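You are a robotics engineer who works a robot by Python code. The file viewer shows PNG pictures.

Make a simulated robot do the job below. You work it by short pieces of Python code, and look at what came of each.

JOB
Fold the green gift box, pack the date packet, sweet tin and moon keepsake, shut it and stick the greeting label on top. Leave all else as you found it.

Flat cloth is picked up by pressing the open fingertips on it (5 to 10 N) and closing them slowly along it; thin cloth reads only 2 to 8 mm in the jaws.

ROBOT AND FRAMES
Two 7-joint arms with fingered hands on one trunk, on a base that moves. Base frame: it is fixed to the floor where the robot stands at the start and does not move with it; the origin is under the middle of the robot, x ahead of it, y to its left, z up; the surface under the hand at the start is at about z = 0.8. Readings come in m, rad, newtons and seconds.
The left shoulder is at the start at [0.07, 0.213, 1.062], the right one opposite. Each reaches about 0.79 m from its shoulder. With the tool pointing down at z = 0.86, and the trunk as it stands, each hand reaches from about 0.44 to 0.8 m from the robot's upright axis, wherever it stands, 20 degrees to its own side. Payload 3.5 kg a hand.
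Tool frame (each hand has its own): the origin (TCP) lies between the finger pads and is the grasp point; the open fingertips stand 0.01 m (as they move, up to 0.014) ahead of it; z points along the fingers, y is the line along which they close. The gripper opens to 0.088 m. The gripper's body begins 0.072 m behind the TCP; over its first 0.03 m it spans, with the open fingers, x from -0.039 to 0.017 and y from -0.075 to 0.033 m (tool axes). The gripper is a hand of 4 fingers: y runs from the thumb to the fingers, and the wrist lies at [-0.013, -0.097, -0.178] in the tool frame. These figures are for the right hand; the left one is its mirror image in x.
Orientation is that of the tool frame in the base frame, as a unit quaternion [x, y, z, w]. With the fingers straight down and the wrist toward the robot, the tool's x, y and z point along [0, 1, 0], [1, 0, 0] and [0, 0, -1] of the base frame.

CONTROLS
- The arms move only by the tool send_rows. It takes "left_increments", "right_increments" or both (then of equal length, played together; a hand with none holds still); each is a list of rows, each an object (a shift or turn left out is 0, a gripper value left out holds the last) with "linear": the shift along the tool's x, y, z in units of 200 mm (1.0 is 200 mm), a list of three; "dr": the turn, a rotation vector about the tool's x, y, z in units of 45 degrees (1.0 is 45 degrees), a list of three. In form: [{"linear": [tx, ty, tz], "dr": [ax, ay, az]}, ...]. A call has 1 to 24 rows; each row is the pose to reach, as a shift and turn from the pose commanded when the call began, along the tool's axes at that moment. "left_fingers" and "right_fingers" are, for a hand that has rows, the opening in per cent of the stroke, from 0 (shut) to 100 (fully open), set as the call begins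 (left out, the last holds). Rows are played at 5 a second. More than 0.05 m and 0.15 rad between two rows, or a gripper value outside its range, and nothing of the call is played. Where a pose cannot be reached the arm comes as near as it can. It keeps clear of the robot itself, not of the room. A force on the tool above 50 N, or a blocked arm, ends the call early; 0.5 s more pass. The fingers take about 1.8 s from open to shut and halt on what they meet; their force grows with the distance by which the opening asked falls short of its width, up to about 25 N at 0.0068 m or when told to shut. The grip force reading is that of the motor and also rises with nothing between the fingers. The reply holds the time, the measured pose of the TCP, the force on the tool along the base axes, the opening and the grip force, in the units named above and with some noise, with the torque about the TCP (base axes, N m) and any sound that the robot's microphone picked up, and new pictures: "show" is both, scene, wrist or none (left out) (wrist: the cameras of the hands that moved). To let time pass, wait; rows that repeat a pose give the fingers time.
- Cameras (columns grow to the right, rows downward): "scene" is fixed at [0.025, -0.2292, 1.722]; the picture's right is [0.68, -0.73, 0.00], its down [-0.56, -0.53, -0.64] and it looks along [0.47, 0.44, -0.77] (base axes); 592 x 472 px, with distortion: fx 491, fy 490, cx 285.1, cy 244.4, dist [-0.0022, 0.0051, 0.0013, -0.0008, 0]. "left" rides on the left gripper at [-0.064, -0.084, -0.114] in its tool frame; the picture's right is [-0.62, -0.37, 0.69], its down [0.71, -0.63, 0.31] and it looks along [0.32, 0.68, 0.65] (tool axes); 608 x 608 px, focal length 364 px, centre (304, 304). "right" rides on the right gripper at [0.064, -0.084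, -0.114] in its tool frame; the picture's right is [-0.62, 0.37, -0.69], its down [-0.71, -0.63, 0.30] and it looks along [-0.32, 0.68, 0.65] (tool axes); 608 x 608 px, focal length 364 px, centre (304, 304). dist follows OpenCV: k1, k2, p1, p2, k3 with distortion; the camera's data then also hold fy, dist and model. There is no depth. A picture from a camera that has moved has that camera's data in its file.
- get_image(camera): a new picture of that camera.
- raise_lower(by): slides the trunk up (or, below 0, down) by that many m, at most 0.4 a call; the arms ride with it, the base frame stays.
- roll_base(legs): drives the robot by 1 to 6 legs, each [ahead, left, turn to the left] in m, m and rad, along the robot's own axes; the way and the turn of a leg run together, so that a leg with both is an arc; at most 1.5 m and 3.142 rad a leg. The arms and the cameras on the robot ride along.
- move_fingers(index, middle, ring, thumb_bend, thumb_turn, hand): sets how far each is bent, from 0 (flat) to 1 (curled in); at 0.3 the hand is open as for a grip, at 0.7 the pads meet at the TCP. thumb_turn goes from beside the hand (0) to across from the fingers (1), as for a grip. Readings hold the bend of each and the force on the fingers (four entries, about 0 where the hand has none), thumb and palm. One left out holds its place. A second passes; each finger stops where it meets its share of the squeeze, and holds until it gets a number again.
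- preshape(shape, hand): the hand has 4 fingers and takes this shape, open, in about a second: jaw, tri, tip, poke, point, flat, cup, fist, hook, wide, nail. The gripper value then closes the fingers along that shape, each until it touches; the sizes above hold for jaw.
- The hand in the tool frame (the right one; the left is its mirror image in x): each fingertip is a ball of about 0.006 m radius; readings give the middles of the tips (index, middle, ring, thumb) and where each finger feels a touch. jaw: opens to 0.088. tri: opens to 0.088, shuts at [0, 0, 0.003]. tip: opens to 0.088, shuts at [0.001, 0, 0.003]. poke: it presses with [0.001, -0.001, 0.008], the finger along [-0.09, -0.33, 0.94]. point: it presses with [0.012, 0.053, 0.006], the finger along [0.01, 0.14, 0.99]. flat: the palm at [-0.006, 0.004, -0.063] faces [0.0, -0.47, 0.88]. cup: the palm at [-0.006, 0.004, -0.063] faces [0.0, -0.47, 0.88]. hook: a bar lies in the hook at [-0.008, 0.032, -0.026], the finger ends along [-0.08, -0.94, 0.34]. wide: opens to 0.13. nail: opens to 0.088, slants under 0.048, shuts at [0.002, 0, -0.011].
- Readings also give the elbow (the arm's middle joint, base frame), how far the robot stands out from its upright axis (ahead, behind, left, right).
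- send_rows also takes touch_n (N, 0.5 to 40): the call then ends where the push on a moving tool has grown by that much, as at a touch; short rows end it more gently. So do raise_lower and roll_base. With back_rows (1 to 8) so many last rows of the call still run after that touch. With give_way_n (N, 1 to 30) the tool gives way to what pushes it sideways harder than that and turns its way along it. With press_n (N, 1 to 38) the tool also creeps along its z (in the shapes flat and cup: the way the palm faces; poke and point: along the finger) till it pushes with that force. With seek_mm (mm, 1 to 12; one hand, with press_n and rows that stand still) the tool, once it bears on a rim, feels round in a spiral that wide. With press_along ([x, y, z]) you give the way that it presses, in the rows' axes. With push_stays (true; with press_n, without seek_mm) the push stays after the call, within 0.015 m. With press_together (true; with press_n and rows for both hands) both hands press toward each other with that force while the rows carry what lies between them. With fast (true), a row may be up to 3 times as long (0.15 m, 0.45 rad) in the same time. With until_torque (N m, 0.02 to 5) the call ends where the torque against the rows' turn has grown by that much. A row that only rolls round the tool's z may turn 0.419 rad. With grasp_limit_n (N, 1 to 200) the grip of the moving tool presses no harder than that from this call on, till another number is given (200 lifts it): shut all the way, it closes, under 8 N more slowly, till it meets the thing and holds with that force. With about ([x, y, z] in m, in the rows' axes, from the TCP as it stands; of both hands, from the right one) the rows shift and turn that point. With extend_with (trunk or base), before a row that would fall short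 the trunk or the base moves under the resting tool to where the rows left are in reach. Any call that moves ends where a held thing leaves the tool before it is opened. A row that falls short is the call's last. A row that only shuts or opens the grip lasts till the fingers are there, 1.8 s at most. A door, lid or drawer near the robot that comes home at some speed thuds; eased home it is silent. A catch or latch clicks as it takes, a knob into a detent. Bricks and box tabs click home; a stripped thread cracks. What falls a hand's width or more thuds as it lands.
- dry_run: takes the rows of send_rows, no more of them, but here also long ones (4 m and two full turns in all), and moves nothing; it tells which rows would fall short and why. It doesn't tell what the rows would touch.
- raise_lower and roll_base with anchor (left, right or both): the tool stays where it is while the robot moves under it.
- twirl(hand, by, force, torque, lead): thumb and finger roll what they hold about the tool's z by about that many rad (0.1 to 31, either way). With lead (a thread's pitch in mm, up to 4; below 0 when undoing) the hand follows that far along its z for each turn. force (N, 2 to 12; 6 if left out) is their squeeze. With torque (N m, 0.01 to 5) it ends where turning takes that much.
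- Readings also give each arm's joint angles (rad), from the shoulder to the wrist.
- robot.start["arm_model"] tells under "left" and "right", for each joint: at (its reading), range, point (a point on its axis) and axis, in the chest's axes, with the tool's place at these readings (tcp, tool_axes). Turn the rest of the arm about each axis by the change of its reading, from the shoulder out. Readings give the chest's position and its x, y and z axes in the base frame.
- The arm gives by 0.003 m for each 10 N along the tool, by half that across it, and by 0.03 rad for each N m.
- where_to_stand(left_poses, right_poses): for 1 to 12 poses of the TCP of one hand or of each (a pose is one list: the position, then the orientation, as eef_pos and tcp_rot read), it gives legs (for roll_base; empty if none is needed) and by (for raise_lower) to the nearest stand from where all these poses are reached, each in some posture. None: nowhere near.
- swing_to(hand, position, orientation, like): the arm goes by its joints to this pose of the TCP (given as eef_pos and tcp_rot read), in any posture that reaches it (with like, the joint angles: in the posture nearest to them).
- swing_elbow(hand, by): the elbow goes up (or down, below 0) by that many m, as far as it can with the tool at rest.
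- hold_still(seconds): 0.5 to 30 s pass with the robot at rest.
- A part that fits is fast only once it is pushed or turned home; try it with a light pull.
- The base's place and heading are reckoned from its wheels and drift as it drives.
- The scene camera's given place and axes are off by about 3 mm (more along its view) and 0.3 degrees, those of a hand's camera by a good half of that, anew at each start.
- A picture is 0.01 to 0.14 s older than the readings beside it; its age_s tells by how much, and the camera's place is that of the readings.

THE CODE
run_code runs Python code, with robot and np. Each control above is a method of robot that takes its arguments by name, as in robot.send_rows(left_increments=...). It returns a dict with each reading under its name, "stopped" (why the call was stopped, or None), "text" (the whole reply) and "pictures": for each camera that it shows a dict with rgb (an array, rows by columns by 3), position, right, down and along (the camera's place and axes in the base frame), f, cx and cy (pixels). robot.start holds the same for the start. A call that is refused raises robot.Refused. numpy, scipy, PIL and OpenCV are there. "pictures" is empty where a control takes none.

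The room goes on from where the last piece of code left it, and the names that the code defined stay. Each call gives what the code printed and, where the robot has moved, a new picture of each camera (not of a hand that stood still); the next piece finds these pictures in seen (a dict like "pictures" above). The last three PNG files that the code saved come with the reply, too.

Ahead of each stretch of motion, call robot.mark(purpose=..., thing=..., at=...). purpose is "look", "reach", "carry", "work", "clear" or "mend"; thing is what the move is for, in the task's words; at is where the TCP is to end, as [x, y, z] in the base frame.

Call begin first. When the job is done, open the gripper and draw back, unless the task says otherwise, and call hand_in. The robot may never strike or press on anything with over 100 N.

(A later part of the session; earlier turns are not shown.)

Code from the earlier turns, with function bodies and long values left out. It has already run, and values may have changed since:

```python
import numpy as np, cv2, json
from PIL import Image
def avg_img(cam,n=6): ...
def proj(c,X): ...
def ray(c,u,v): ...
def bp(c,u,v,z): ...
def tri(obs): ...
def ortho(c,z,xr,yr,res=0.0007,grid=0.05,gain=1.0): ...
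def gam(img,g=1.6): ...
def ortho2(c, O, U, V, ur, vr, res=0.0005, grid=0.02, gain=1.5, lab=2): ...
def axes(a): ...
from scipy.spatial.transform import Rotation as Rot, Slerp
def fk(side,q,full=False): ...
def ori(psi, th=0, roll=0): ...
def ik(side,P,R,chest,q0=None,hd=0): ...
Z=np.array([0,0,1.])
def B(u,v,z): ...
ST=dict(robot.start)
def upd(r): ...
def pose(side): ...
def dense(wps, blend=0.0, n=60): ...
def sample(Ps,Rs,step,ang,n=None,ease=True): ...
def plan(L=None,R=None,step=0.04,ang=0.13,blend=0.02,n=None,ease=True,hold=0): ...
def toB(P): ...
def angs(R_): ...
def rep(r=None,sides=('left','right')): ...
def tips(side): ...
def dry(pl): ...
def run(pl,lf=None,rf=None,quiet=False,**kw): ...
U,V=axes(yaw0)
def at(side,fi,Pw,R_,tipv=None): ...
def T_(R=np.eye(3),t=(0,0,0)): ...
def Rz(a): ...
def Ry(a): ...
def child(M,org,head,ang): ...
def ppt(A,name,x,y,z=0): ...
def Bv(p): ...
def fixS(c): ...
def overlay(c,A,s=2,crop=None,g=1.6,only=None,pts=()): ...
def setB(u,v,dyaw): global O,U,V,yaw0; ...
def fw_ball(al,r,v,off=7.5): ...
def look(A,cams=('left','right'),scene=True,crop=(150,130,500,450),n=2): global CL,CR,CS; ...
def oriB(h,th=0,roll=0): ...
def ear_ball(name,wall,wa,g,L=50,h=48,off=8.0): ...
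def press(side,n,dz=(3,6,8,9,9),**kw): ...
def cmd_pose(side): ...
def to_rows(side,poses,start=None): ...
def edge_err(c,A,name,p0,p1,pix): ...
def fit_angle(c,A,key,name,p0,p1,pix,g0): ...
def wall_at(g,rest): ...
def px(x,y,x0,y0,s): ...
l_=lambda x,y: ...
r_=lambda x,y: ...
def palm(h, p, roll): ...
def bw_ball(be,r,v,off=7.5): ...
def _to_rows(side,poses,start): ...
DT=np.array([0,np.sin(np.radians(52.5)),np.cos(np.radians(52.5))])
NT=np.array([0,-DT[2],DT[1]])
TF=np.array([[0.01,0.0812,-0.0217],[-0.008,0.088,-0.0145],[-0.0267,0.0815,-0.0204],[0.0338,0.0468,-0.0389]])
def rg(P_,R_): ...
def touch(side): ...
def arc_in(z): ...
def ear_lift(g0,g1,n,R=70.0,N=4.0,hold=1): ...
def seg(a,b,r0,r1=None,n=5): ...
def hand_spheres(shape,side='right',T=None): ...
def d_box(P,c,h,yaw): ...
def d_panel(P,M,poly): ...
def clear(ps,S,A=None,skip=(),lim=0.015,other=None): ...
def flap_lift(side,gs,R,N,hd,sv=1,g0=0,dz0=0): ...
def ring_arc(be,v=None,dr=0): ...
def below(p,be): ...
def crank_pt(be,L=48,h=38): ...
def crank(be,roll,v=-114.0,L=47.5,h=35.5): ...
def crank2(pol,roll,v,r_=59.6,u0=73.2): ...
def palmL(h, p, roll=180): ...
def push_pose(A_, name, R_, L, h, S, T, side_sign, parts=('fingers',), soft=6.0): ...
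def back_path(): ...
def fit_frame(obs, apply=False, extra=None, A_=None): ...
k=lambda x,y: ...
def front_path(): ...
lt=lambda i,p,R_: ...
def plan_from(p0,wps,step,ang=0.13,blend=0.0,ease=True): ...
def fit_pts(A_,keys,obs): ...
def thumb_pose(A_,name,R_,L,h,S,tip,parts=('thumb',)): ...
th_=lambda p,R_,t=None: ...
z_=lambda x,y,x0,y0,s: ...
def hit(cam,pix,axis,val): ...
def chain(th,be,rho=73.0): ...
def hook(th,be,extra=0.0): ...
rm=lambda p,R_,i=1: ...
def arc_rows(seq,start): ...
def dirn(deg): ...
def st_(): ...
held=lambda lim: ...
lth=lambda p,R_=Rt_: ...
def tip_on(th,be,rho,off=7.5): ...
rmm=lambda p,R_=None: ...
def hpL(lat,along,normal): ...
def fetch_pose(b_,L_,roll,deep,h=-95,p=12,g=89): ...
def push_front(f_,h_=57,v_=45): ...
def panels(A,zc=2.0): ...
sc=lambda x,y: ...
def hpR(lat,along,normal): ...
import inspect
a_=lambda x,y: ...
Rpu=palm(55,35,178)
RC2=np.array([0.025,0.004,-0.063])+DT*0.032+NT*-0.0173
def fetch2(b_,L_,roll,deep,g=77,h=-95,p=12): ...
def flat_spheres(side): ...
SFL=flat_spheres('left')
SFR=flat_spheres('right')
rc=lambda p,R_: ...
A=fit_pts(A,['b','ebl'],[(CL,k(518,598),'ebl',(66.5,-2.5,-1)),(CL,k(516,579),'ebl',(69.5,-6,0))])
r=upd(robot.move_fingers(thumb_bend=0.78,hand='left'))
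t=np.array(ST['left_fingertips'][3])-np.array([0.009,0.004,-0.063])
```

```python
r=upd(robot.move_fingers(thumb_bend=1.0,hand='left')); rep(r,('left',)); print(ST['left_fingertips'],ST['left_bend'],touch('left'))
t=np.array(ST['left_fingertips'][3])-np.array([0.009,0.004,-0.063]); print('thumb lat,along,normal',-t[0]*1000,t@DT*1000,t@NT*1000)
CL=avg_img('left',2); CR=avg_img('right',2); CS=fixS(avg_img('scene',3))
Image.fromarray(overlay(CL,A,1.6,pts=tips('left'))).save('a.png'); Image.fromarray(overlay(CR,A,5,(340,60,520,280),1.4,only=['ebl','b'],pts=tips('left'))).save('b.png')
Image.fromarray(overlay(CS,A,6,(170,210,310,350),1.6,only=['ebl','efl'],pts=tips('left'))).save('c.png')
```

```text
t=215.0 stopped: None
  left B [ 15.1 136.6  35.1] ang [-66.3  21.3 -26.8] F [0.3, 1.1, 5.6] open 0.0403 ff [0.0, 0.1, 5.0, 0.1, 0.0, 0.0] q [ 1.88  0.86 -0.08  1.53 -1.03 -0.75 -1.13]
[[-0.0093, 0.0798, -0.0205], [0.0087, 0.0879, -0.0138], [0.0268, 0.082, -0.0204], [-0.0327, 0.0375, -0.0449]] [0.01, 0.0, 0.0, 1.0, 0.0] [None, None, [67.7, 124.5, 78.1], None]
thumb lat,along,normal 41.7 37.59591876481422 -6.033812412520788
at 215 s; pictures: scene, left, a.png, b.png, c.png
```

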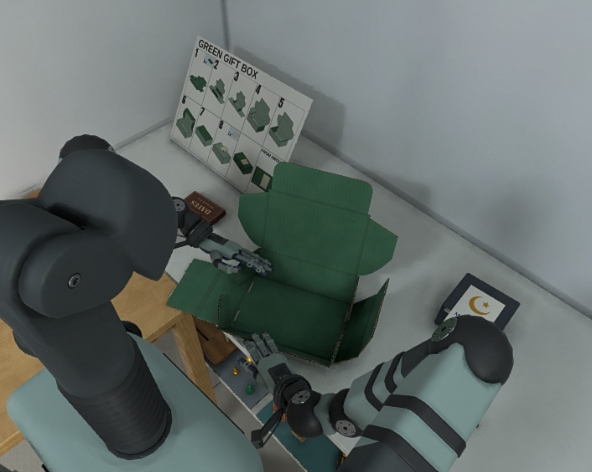

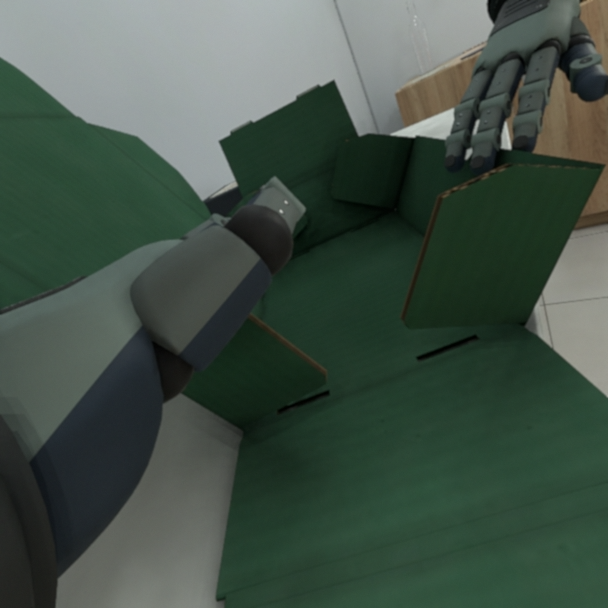

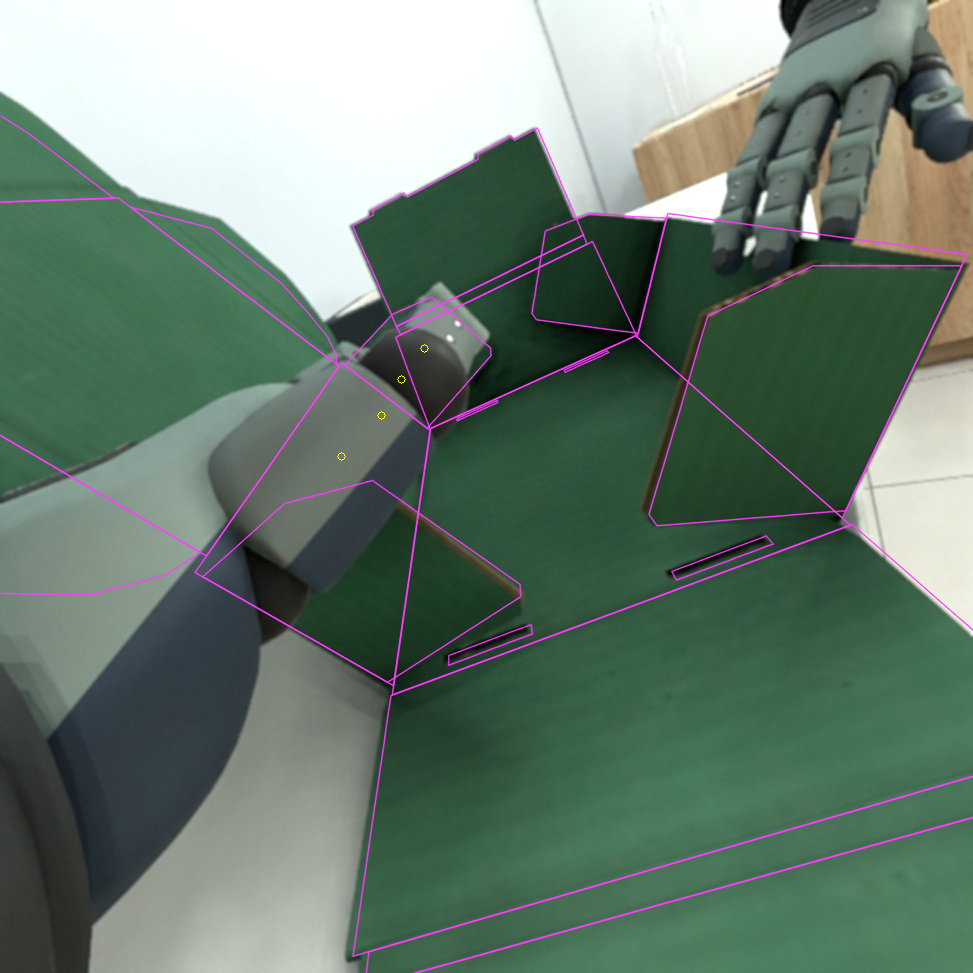

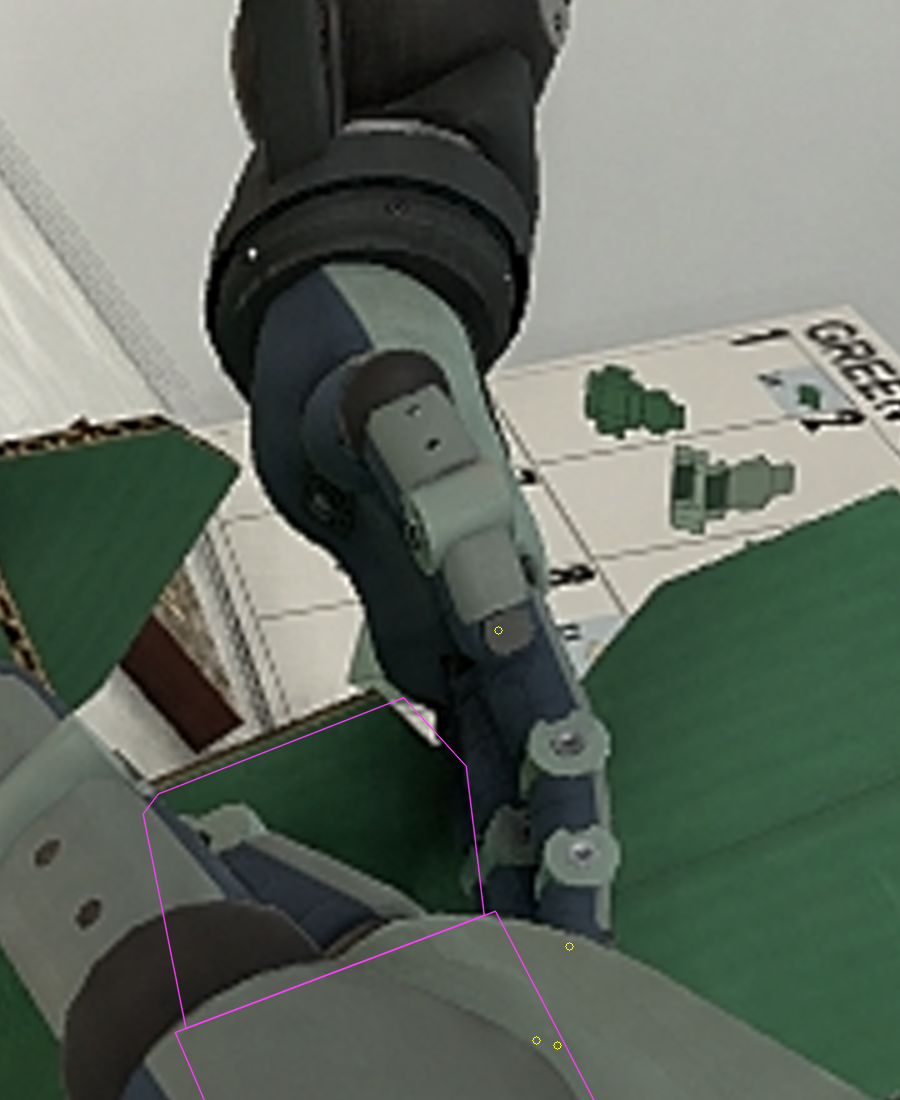

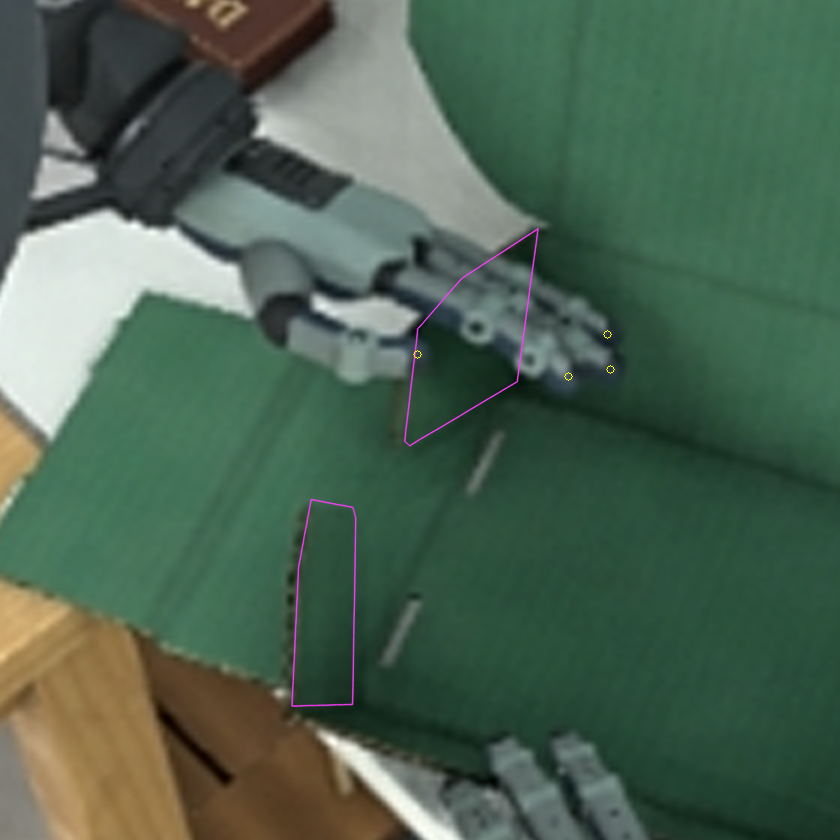

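```python
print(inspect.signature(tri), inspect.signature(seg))
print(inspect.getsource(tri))
Pn,Rn=pose('left')
def hl(W):
    t=Rn.T@(W-Pn)-np.array([0.009,0.004,-0.063]); return np.round([-t[0]*1000,t@DT*1000,t@NT*1000],1)
for nm,ps,pr in (('tip',(412,356),(502,632)),('ip',(355,358),(465,510)),('mcp',(277,320),(400,405))):
    try:
        W=tri([(CS,z_(*ps,170,210,6)),(CR,z_(*pr,340,60,5))]); W=W[0] if isinstance(W,tuple) else W; print(nm,hl(W))
    except Exception as e: print(e)
```

```text
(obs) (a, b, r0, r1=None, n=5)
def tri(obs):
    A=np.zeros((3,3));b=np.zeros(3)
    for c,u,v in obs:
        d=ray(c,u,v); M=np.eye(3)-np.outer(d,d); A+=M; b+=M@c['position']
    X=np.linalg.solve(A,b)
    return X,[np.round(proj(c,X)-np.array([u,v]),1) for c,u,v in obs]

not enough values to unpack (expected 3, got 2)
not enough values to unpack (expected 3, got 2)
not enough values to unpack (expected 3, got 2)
at 215 s; pictures: none, as the robot has not moved
```

```python
J={}
for nm,ps,pr in (('tip',(412,356),(502,632)),('ip',(355,358),(465,510)),('mcp',(277,320),(400,405))):
    W,e=tri([(CS,*z_(*ps,170,210,6)),(CR,*z_(*pr,340,60,5))]); print(nm,hl(W),e); J[nm]=Rn.T@(W-Pn)*1000
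tipT=np.array(ST['left_fingertips'][3])*1000; off=tipT-J['tip']; print(off)
th=seg(np.array([-15,-25,-80.]),J['mcp']+off,15,10)+seg(J['mcp']+off,J['ip']+off,8.5,8)+seg(J['ip']+off,tipT,7.5,6.3)
SFL['thumb']=(np.array([p for p,_ in th])/1000,np.array([r_ for _,r_ in th])/1000)
A=fit_pts(A,['b','ebl'],[(CL,k(523,612),'ebl',(66.5,-2.5,-1)),(CL,k(521,594),'ebl',(69.5,-6,0))])
M=panels(A)['ebl'][0]; print('contact in ear',np.round(np.linalg.inv(M)@np.r_[touch('left')[2],1],1), 'ring',np.round(toB(Pn+Rn@RC2),1),np.round(np.linalg.inv(M)@np.r_[toB(Pn+Rn@RC2),1],1))
seq2=[(72,41,154,2.5,77,-94),(78,40.5,157,2,80,-92),(84,40,160,2,84,-90),(88,40,162,2,87,-88),(88,40,166,2,87,-88),(88,40,170,2,87,-88)]
for s in seq2:
    P=fetch2(*s); f_=np.interp(s[0],[68,86],[58,87])
    print(s[0],np.round(toB(P[0]),1),'ring',np.round(toB(P[0]+P[1]@RC2),1),'thumb',np.round(toB(P[0]+P[1]@tipT/1000),1),'ip',np.round(toB(P[0]+P[1]@(J['ip']+off)/1000),1),clear([P],SFL,{**A,'b':s[0],'f':f_,'ebl':s[4]},other=(SFR,push_front(f_))))
```

```text
tip [43.  37.5 -5.8] [array([ 0.6, -0.1]), array([-0.8, -1.3])]
ip [54.2 21.2 -1.2] [array([ 0.5, -0.1]), array([-0.7, -1. ])]
mcp [ 46.7 -10.1   3.5] [array([ 1.2, -0.3]), array([-1.6, -2.5])]
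[ 1.2957  0.2019 -0.1098]
{'b': np.float64(66.2), 'ebl': np.float64(72.4)} [[-0.1, -0.5], [0.1, 0.5]]
contact in ear [ 38.3 -66.9   1.7   1. ] ring [ 68.6 124.6  85. ] [ 40.1 -73.6   2.2   1. ]
72 [  5.8 135.1  31.2] ring [ 58.2 123.8  82.4] thumb [  0.9 119.2  96.1] ip [-10.1 135.8 100.3] {'body/ebl': (8, 0), 'fingers/ebl': (-2, 0)}
78 [  0.1 131.6  26.9] ring [ 50.  121.6  80.8] thumb [ -7.8 115.6  91.5] ip [-19.4 132.   95.1] {'body/ebl': (8, 0), 'fingers/ebl': (-1, 0)}
84 [ -5.3 127.5  21.4] ring [ 42.  118.7  77.8] thumb [-16.1 111.4  85.6] ip [-28.2 127.4  88.5] {'body/ebl': (8, 0), 'fingers/ebl': (-1, 0), 'thumb/efl': (11, 0)}
88 [ -9.  124.1  17.4] ring [ 36.6 116.6  75.4] thumb [-21.5 107.6  81.2] ip [-34.1 123.4  83.7] {'body/ebl': (8, 0), 'fingers/ebl': (-1, 0), 'thumb/efl': (6, 0)}
88 [ -4.8 124.9  14.5] ring [ 36.6 116.6  75.4] thumb [-21.8 108.5  77.2] ip [-34.4 124.4  78.9] {'body/ebl': (8, 0), 'fingers/ebl': (-1, 0), 'thumb/efl': (1, 0)}
88 [ -0.4 125.6  11.8] ring [ 36.6 116.6  75.4] thumb [-21.9 109.3  73.2] ip [-34.4 125.4  74. ] {'body/efl': (14, 0), 'body/ebl': (8, 0), 'fingers/ebl': (-1, 0), 'thumb/efl': (-3, 0)}
at 215 s; pictures: none, as the robot has not moved
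```

```python
Pr,Rr0=pose('right'); Pf=push_front(58)
Rmid=Rot.from_rotvec(Rot.from_matrix(Rpu@Rr0.T).as_rotvec()*0.3).as_matrix()@Rr0
w1=[(Pr+Z*0.004-U*0.006,Rr0),(Pr+Z*0.004-U*0.018+V*0.002,Rmid),(Pf[0]-U*0.005+Z*0.002,Rpu),Pf]
p1=plan_from(pose('right'),w1,0.012,0.1,0.003,ease=False)
print(clear(p1,SFR,A))
n2=7
fs=np.linspace(58,87,n2+1)[1:]; p2=[push_front(f_) for f_ in fs]
S2=np.array([(66.2,40.5,152,1,73,-95),(72,40.5,154,1.5,76,-94),(78,40.5,157,1.5,80,-92),(84,40,160,1.5,84,-90),(88,40,162,1,87,-88)])
bs=np.linspace(66.2,88,n2+1)[1:]; l2=[fetch2(*[np.interp(b_,S2[:,0],S2[:,j]) for j in range(6)]) for b_ in bs]
pl={'left':[cmd_pose('left')]*len(p1)+l2,'right':p1+p2}
robot.mark(purpose='work',thing='green gift box front and back walls',at=p2[-1][0].tolist())
r=run(pl)
print(touch('left'),np.round([np.dot(ST['left_force'],a) for a in (U,V,Z)],1)); st_()
A.update(b=88,f=87,ebl=87); look(A,('left','right'))
```

```text
{'fingers/f': (-7, 1)}
t=217.7 stopped: None
   | left joints allow a turn about the tool's z of: [2.269, -5.236]
   | right joints allow a turn about the tool's z of: [0.349, -1.396]
  left B [ -9.4 125.   20.7] ang [-61.6  23.7 -18.1] F [1.1, 0.2, 4.1] open 0.0399 ff [0.1, 0.1, 3.4, 0.0, 0.1, 0.0] q [ 1.94  0.82 -0.22  1.77 -1.02 -0.48 -1.42]
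  right B [-153.9   -3.6   37.5] ang [76.4  3.2  1.6] F [-2.2, -3.5, 5.2] open 0.0001 ff [6.5, 0.5, 0.0, 0.0, 0.0, 0.1] q [ 2.11 -0.12  0.58  2.23 -0.18  0.45 -1.04]
[None, None, [37.1, 119.4, 70.4], None] [ 1.1 -0.2  4.1]
   tip [-93.3  62.   58.2] [[-107.0, 70.5, 66.6], [-105.9, 51.8, 67.6], None] F(u,v,z) [-3.4 -2.4  5.2]
at 218 s; pictures: scene, right, left, a.png, b.png, c.png
```

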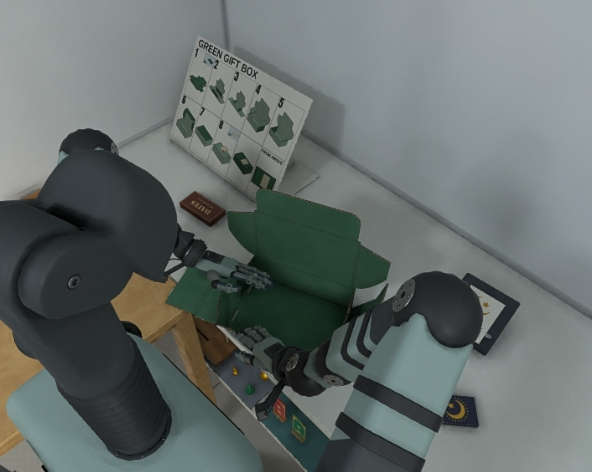

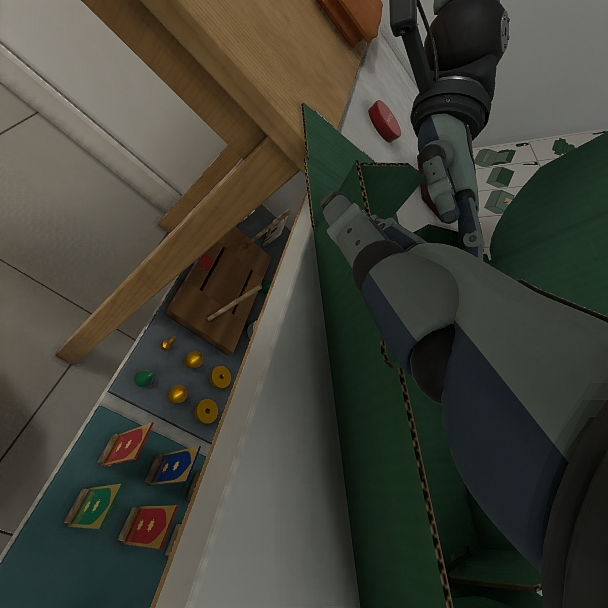

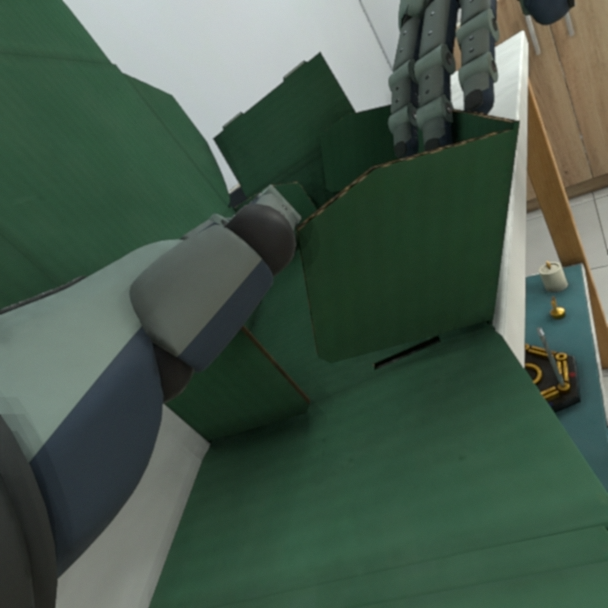

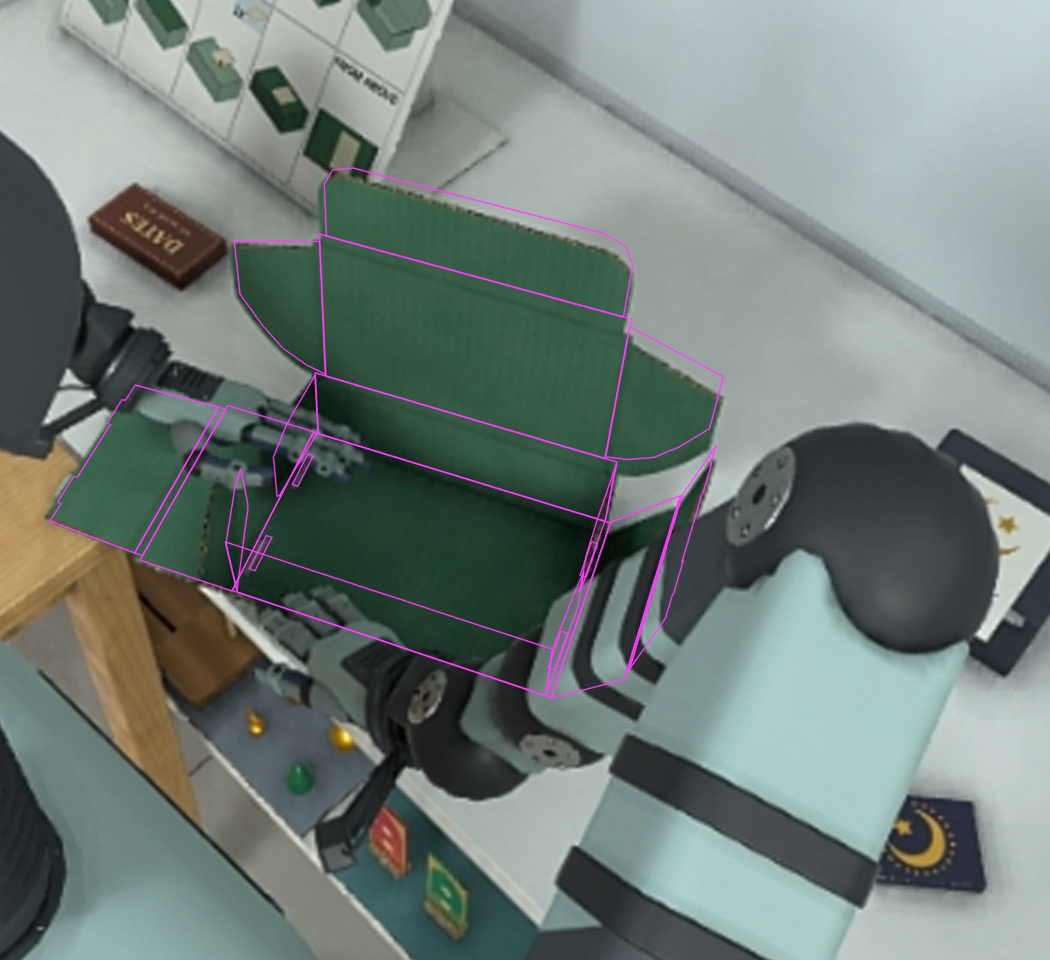

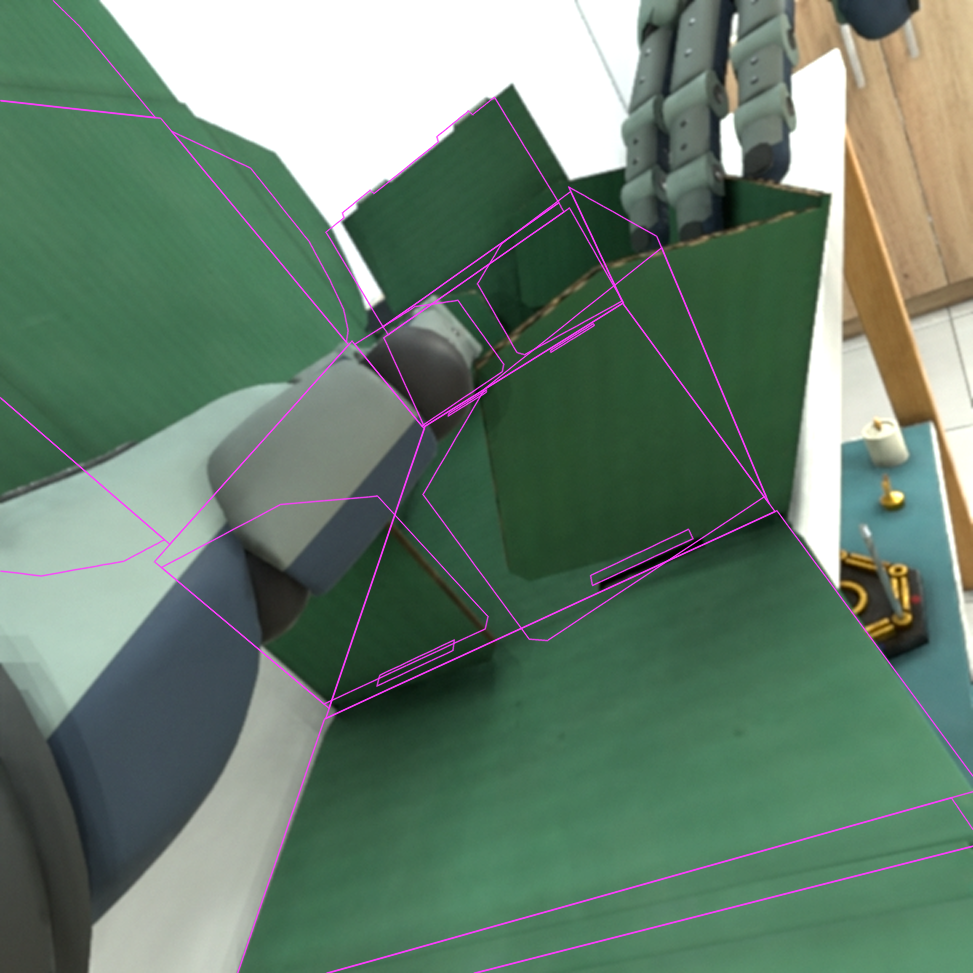

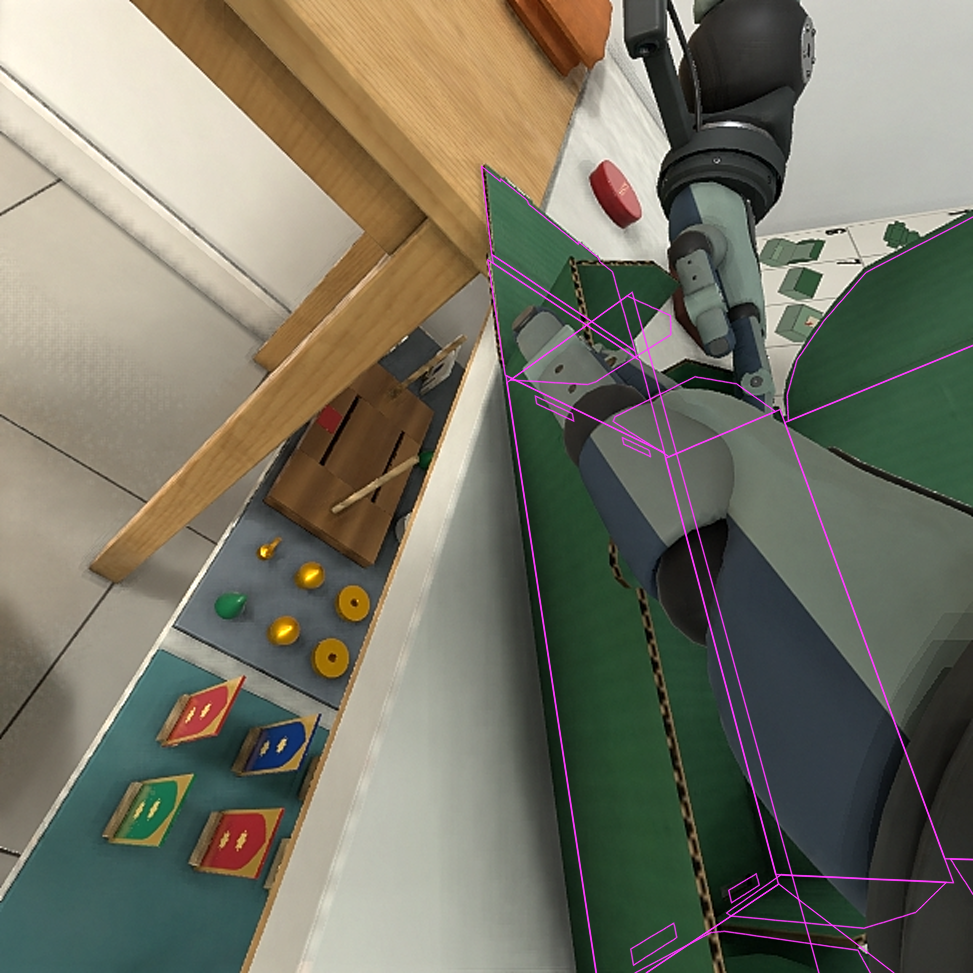

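```python
CL=avg_img('left',4); CS=fixS(avg_img('scene',4))
Image.fromarray(cv2.resize(gam(CL['rgb'],2.0),None,fx=3,fy=3,interpolation=cv2.INTER_CUBIC)[300:1450,450:1650]).save('a.png')
Image.fromarray(cv2.resize(gam(CS['rgb'],1.8),None,fx=3,fy=3,interpolation=cv2.INTER_CUBIC)[390:1200,450:1400]).save('b.png')
print([np.round(toB(t),1).tolist() for t in tips('right')])
```

```text
[[-112.7, 68.7, 66.4], [-93.3, 62.0, 58.2], [-84.4, 45.3, 62.5], [-152.8, 52.8, 80.7]]
at 218 s; pictures: a.png, b.png
```

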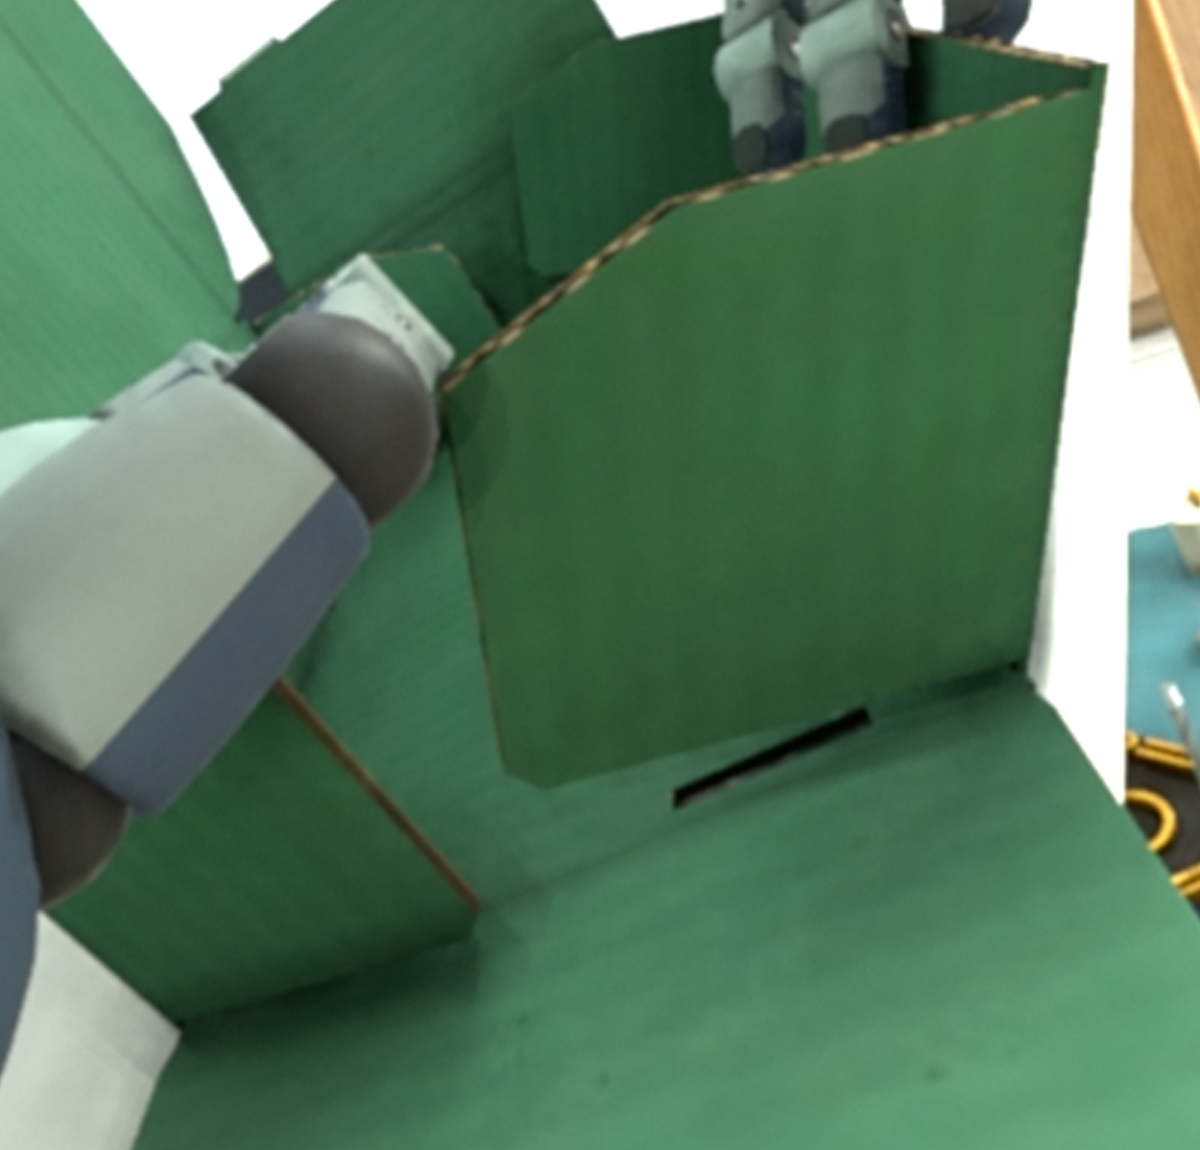

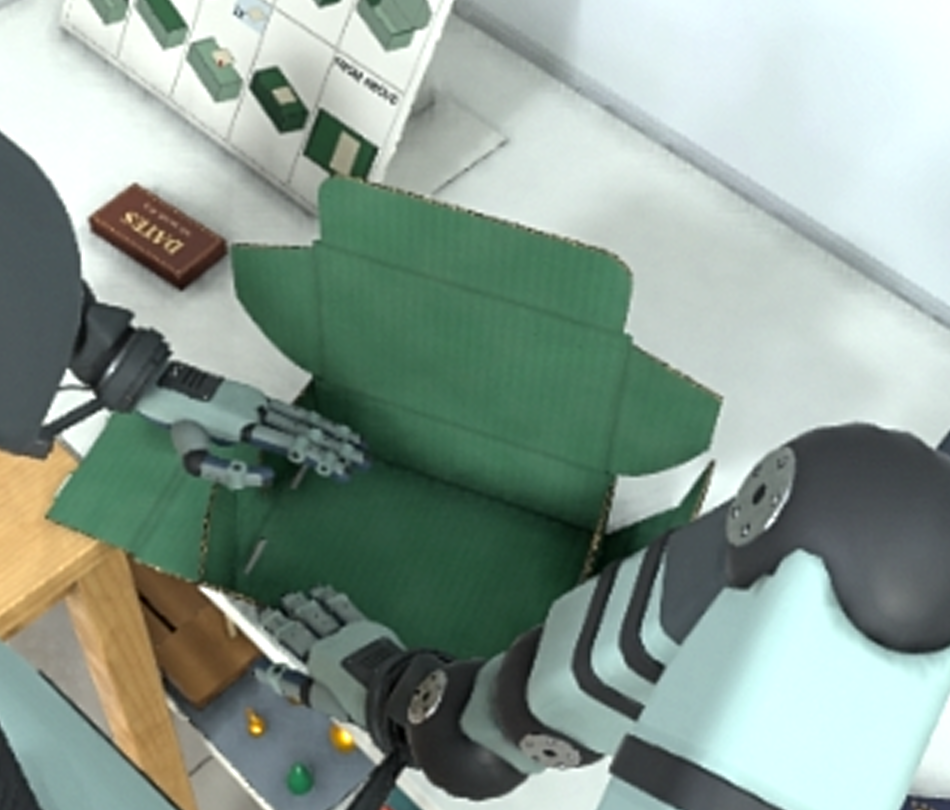

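```python
a_=lambda x,y:z_(x,y,150,100,3)
obs=[(CL,a_(671,793),(-24,110,2.5)),(CL,a_(864,706),(-54,110,2.5)),(CL,a_(873,723),(-54,114.5,2.5)),(CL,a_(675,809),(-24,114.5,2.5)),(CL,a_(182,1025),(75,116,2.5)),
 (CL,a_(193,117),ppt(A,'ir',71,68)),(CS,sc(713,462),ppt(A,'ir',71,68)),(CS,sc(47,515),ppt(A,'il',71,68)),(CS,sc(263,538),(-24,112.2,2)),(CS,sc(247,572),(-54,112.2,2))]
fit_frame(obs,apply=True)
A=fit_pts(A,['f','efl'],[(CL,a_(545,790),'efl',(65,2.5,-1)),(CL,a_(503,768),'efl',(69.5,6,0)),(CL,a_(445,388),'efl',(69.5,54,0)),(CL,a_(670,204),'efl',(46,66,0)),(CL,a_(1105,66),'f',(72.5,-114.5,0))])
A=fit_pts(A,['b','ebl','lid'],[(CL,a_(470,938),'ebl',(65,-2.5,-1)),(CL,a_(480,908),'ebl',(69.5,-6,0)),(CS,sc(233,245),'dl',(64,-116,0)),(CS,sc(721,398),'dr',(64,116,0)),(CS,sc(608,475),'b',(72.5,-114.5,0))])
Pr,Rr0=pose('right')
Pf=push_front(60)
w1=[(Pr+Z*0.016-U*0.005-V*0.003,Rpu),(Pr+Z*0.017-U*0.03-V*0.003,Rpu),(Pf[0]-U*0.012+Z*0.012,Rpu),(Pf[0]-U*0.004,Rpu)]
p1=plan_from(pose('right'),w1,0.016,0.1,0.004,ease=False)
for p in p1: print(np.round(toB(p[0]),1),clear([p],SFR,{**A,'f':60}),clear([p],SFR,A))
```

```text
du,dv,dyaw [-6.53  1.84 -2.24] res mm [[0.4, -1.1], [-0.0, -0.5], [-0.2, -0.2], [0.2, -0.5], [-1.3, 0.5], [-0.6, -0.9], [-0.9, 0.2], [0.4, 0.1], [0.9, -0.1], [-0.9, -0.9]]
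O [0.4322 0.1364 0.8   ] yaw 20.302644806694346
{'f': np.float64(65.0), 'efl': np.float64(71.5)} [[1.1, -0.7], [1.1, -0.1], [0.4, -0.5], [-0.5, 0.3], [-0.8, -2.0]]
{'b': np.float64(89.7), 'ebl': np.float64(80.8), 'lid': np.float64(-1.1)} [[-0.5, -0.3], [-0.0, 0.1], [0.4, 0.2], [-1.6, -0.5], [3.1, 1.7]]
[-151.9  -13.8   51.6] {'fingers/f': (7, 0)} {'fingers/f': (2, 0)}
[-166.6  -14.1   54.1] {'fingers/f': (1, 0)} {'fingers/f': (1, 0)}
[-180.   -12.3   50.1] {'fingers/f': (2, 0)} {'fingers/f': (2, 0)}
[-187.5   -7.3   37.9] {'fingers/f': (2, 0)} {'fingers/f': (9, 0)}
[-180.9   -6.6   24.6] {'fingers/f': (3, 0)} {'fingers/f': (8, 0)}
at 218 s; pictures: none, as the robot has not moved
```

```python
Pn,Rn=pose('left')
print('ring',np.round(toB(Pn+Rn@RC2),1),'thumb',np.round(toB(Pn+Rn@tipT/1000),1),'ip',np.round(toB(Pn+Rn@(J['ip']+off)/1000),1),touch('left'))
for f_ in (60,65,70,75,80,84,87,90):
    print(f_,clear([pose('left')],{'thumb':SFL['thumb']},{**A,'f':f_},lim=0.03),[np.round(ppt({**A,'f':f_},'efl',*p),1).tolist() for p in ((46,66),(69.5,54))])
```

```text
ring [ 38.7 117.4  78.3] thumb [-19.  106.2  84.6] ip [-32.2 121.4  87.2] [None, None, [39.0, 119.2, 70.4], None]
60 {'thumb/efl': (6, 0)} [[-69.7, 129.1, 81.0], [-44.4, 136.6, 81.7]]
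65 {'thumb/efl': (2, 0)} [[-62.9, 129.1, 80.2], [-37.6, 136.6, 78.8]]
70 {'thumb/efl': (4, 0)} [[-56.1, 129.1, 78.9], [-31.0, 136.6, 75.3]]
75 {'thumb/efl': (6, 0)} [[-49.5, 129.1, 77.0], [-24.8, 136.6, 71.2]]
80 {'thumb/efl': (7, 0)} [[-43.0, 129.1, 74.6], [-19.0, 136.6, 66.6]]
84 {'thumb/efl': (8, 0)} [[-38.0, 129.1, 72.2], [-14.6, 136.6, 62.6]]
87 {'thumb/efl': (9, 0)} [[-34.4, 129.1, 70.2], [-11.5, 136.6, 59.4]]
90 {'thumb/efl': (11, 0)} [[-30.9, 129.1, 68.0], [-8.6, 136.6, 56.0]]
at 218 s; pictures: none, as the robot has not moved
```

```python
Rpu=palm(52,35,178)
vv=80; Pf=push_front(60,v_=vv); Pr,Rr0=pose('right')
w1=[(Pr+Z*0.019-U*0.004,Rr0),(Pr+Z*0.021-U*0.03+V*0.012,Rpu),(Pf[0]-U*0.015+Z*0.018-V*0.006,Rpu),(Pf[0]-U*0.006,Rpu)]
p1=plan_from(pose('right'),w1,0.018,0.1,0.004,ease=False)
for p in p1: print(np.round(toB(p[0]),1),clear([p],SFR,{**A,'f':60}),clear([p],SFR,A))
p2=[push_front(f_,v_=vv) for f_ in (62,67,72,77,82,86,88)]
print(clear(p2[-1:],SFR,{**A,'f':88},other=(SFL,pose('left'))),[np.round(toB(p2[-1][0]+p2[-1][1]@t),1).tolist() for t in TF])
pl={'right':p1+p2}; print(dry(pl)[:600])
```

```text
[-150.9  -11.    54.3] {'fingers/f': (10, 0)} {'fingers/f': (5, 0)}
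[-165.9   -4.3   57.6] {'fingers/f': (6, 0)} {'fingers/f': (2, 0)}
[-179.8    5.    56.2] {'fingers/f': (5, 0)} {'fingers/f': (6, 0)}
[-188.8   17.9   48.8] {'fingers/f': (3, 0)} {'fingers/f': (5, 0)}
[-194.8   29.8   39.5] {'fingers/f': (5, 0)} {'fingers/f': (11, 0)}
[-187.4   34.8   24.6] {'fingers/f': (5, 0)} {'fingers/f': (10, 0)}
{'fingers/f': (0, 0)} [[-112.4, 102.9, 61.0], [-94.1, 97.1, 53.6], [-83.7, 80.0, 58.7], [-152.7, 90.4, 77.4]]
every row is in reach
right fingertips at the last pose, as now bent (base frame): [[0.292, 0.196, 0.862], [0.312, 0.194, 0.853], [0.326, 0.182, 0.857], [0.258, 0.169, 0.877]]
at 218 s; pictures: scene
```

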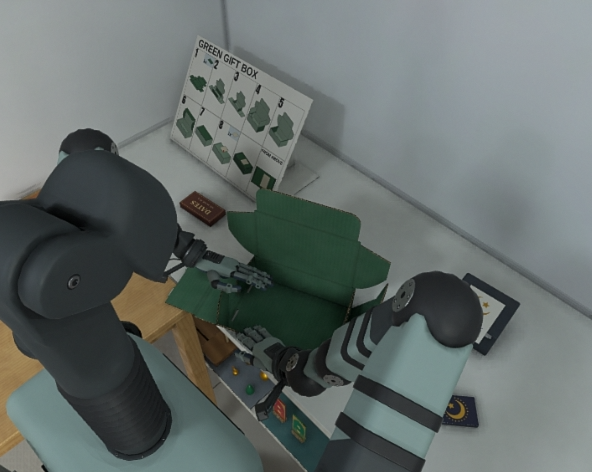

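```python
w1=[(Pr+Z*0.023-U*0.002,Rr0),(Pr+Z*0.027-U*0.03+V*0.012,Rpu),(Pf[0]-U*0.021+Z*0.022-V*0.006,Rpu),(Pf[0]-U*0.008-Z*0.002,Rpu)]
p1=plan_from(pose('right'),w1,0.018,0.1,0.004,ease=False)
p2=[(p[0]-Z*0.002,p[1]) for p in p2]
robot.mark(purpose='work',thing='green gift box front wall',at=p2[-1][0].tolist())
r=run({'right':p1+p2}); rep(None,('left',))
print(touch('left'),np.round([np.dot(ST['left_force'],a) for a in (U,V,Z)],1)); st_()
A.update(f=87); look(A,('left','right'))
```

```text
t=221.0 stopped: None
   | right joints allow a turn about the tool's z of: [0.349, -1.571]
  right B [-156.9   34.2   32.8] ang [70.9  1.6  1.8] F [-0.9, 0.3, -0.3] open 0.0805 ff [0.0, 0.0, 1.1, 0.0, 0.0, 0.0] q [ 1.98 -0.15  0.86  2.2   0.24  0.56 -0.78]
  left B [ -7.1 123.7  19.5] ang [-61.6  23.7 -18.1] F [0.0, -0.2, 3.2] open 0.0404 ff [0.0, 0.1, 3.2, 0.0, 0.0, 0.0] q [ 1.94  0.82 -0.23  1.78 -1.02 -0.48 -1.42]
[None, None, [39.2, 121.8, 70.0], None] [-0.1 -0.2  3.2]
   tip [-93.4  97.2  52.1] [None, None, [-76.8, 80.5, 51.7]] F(u,v,z) [-0.7  0.6 -0.3]
at 221 s; pictures: scene, right, a.png, b.png, c.png
```

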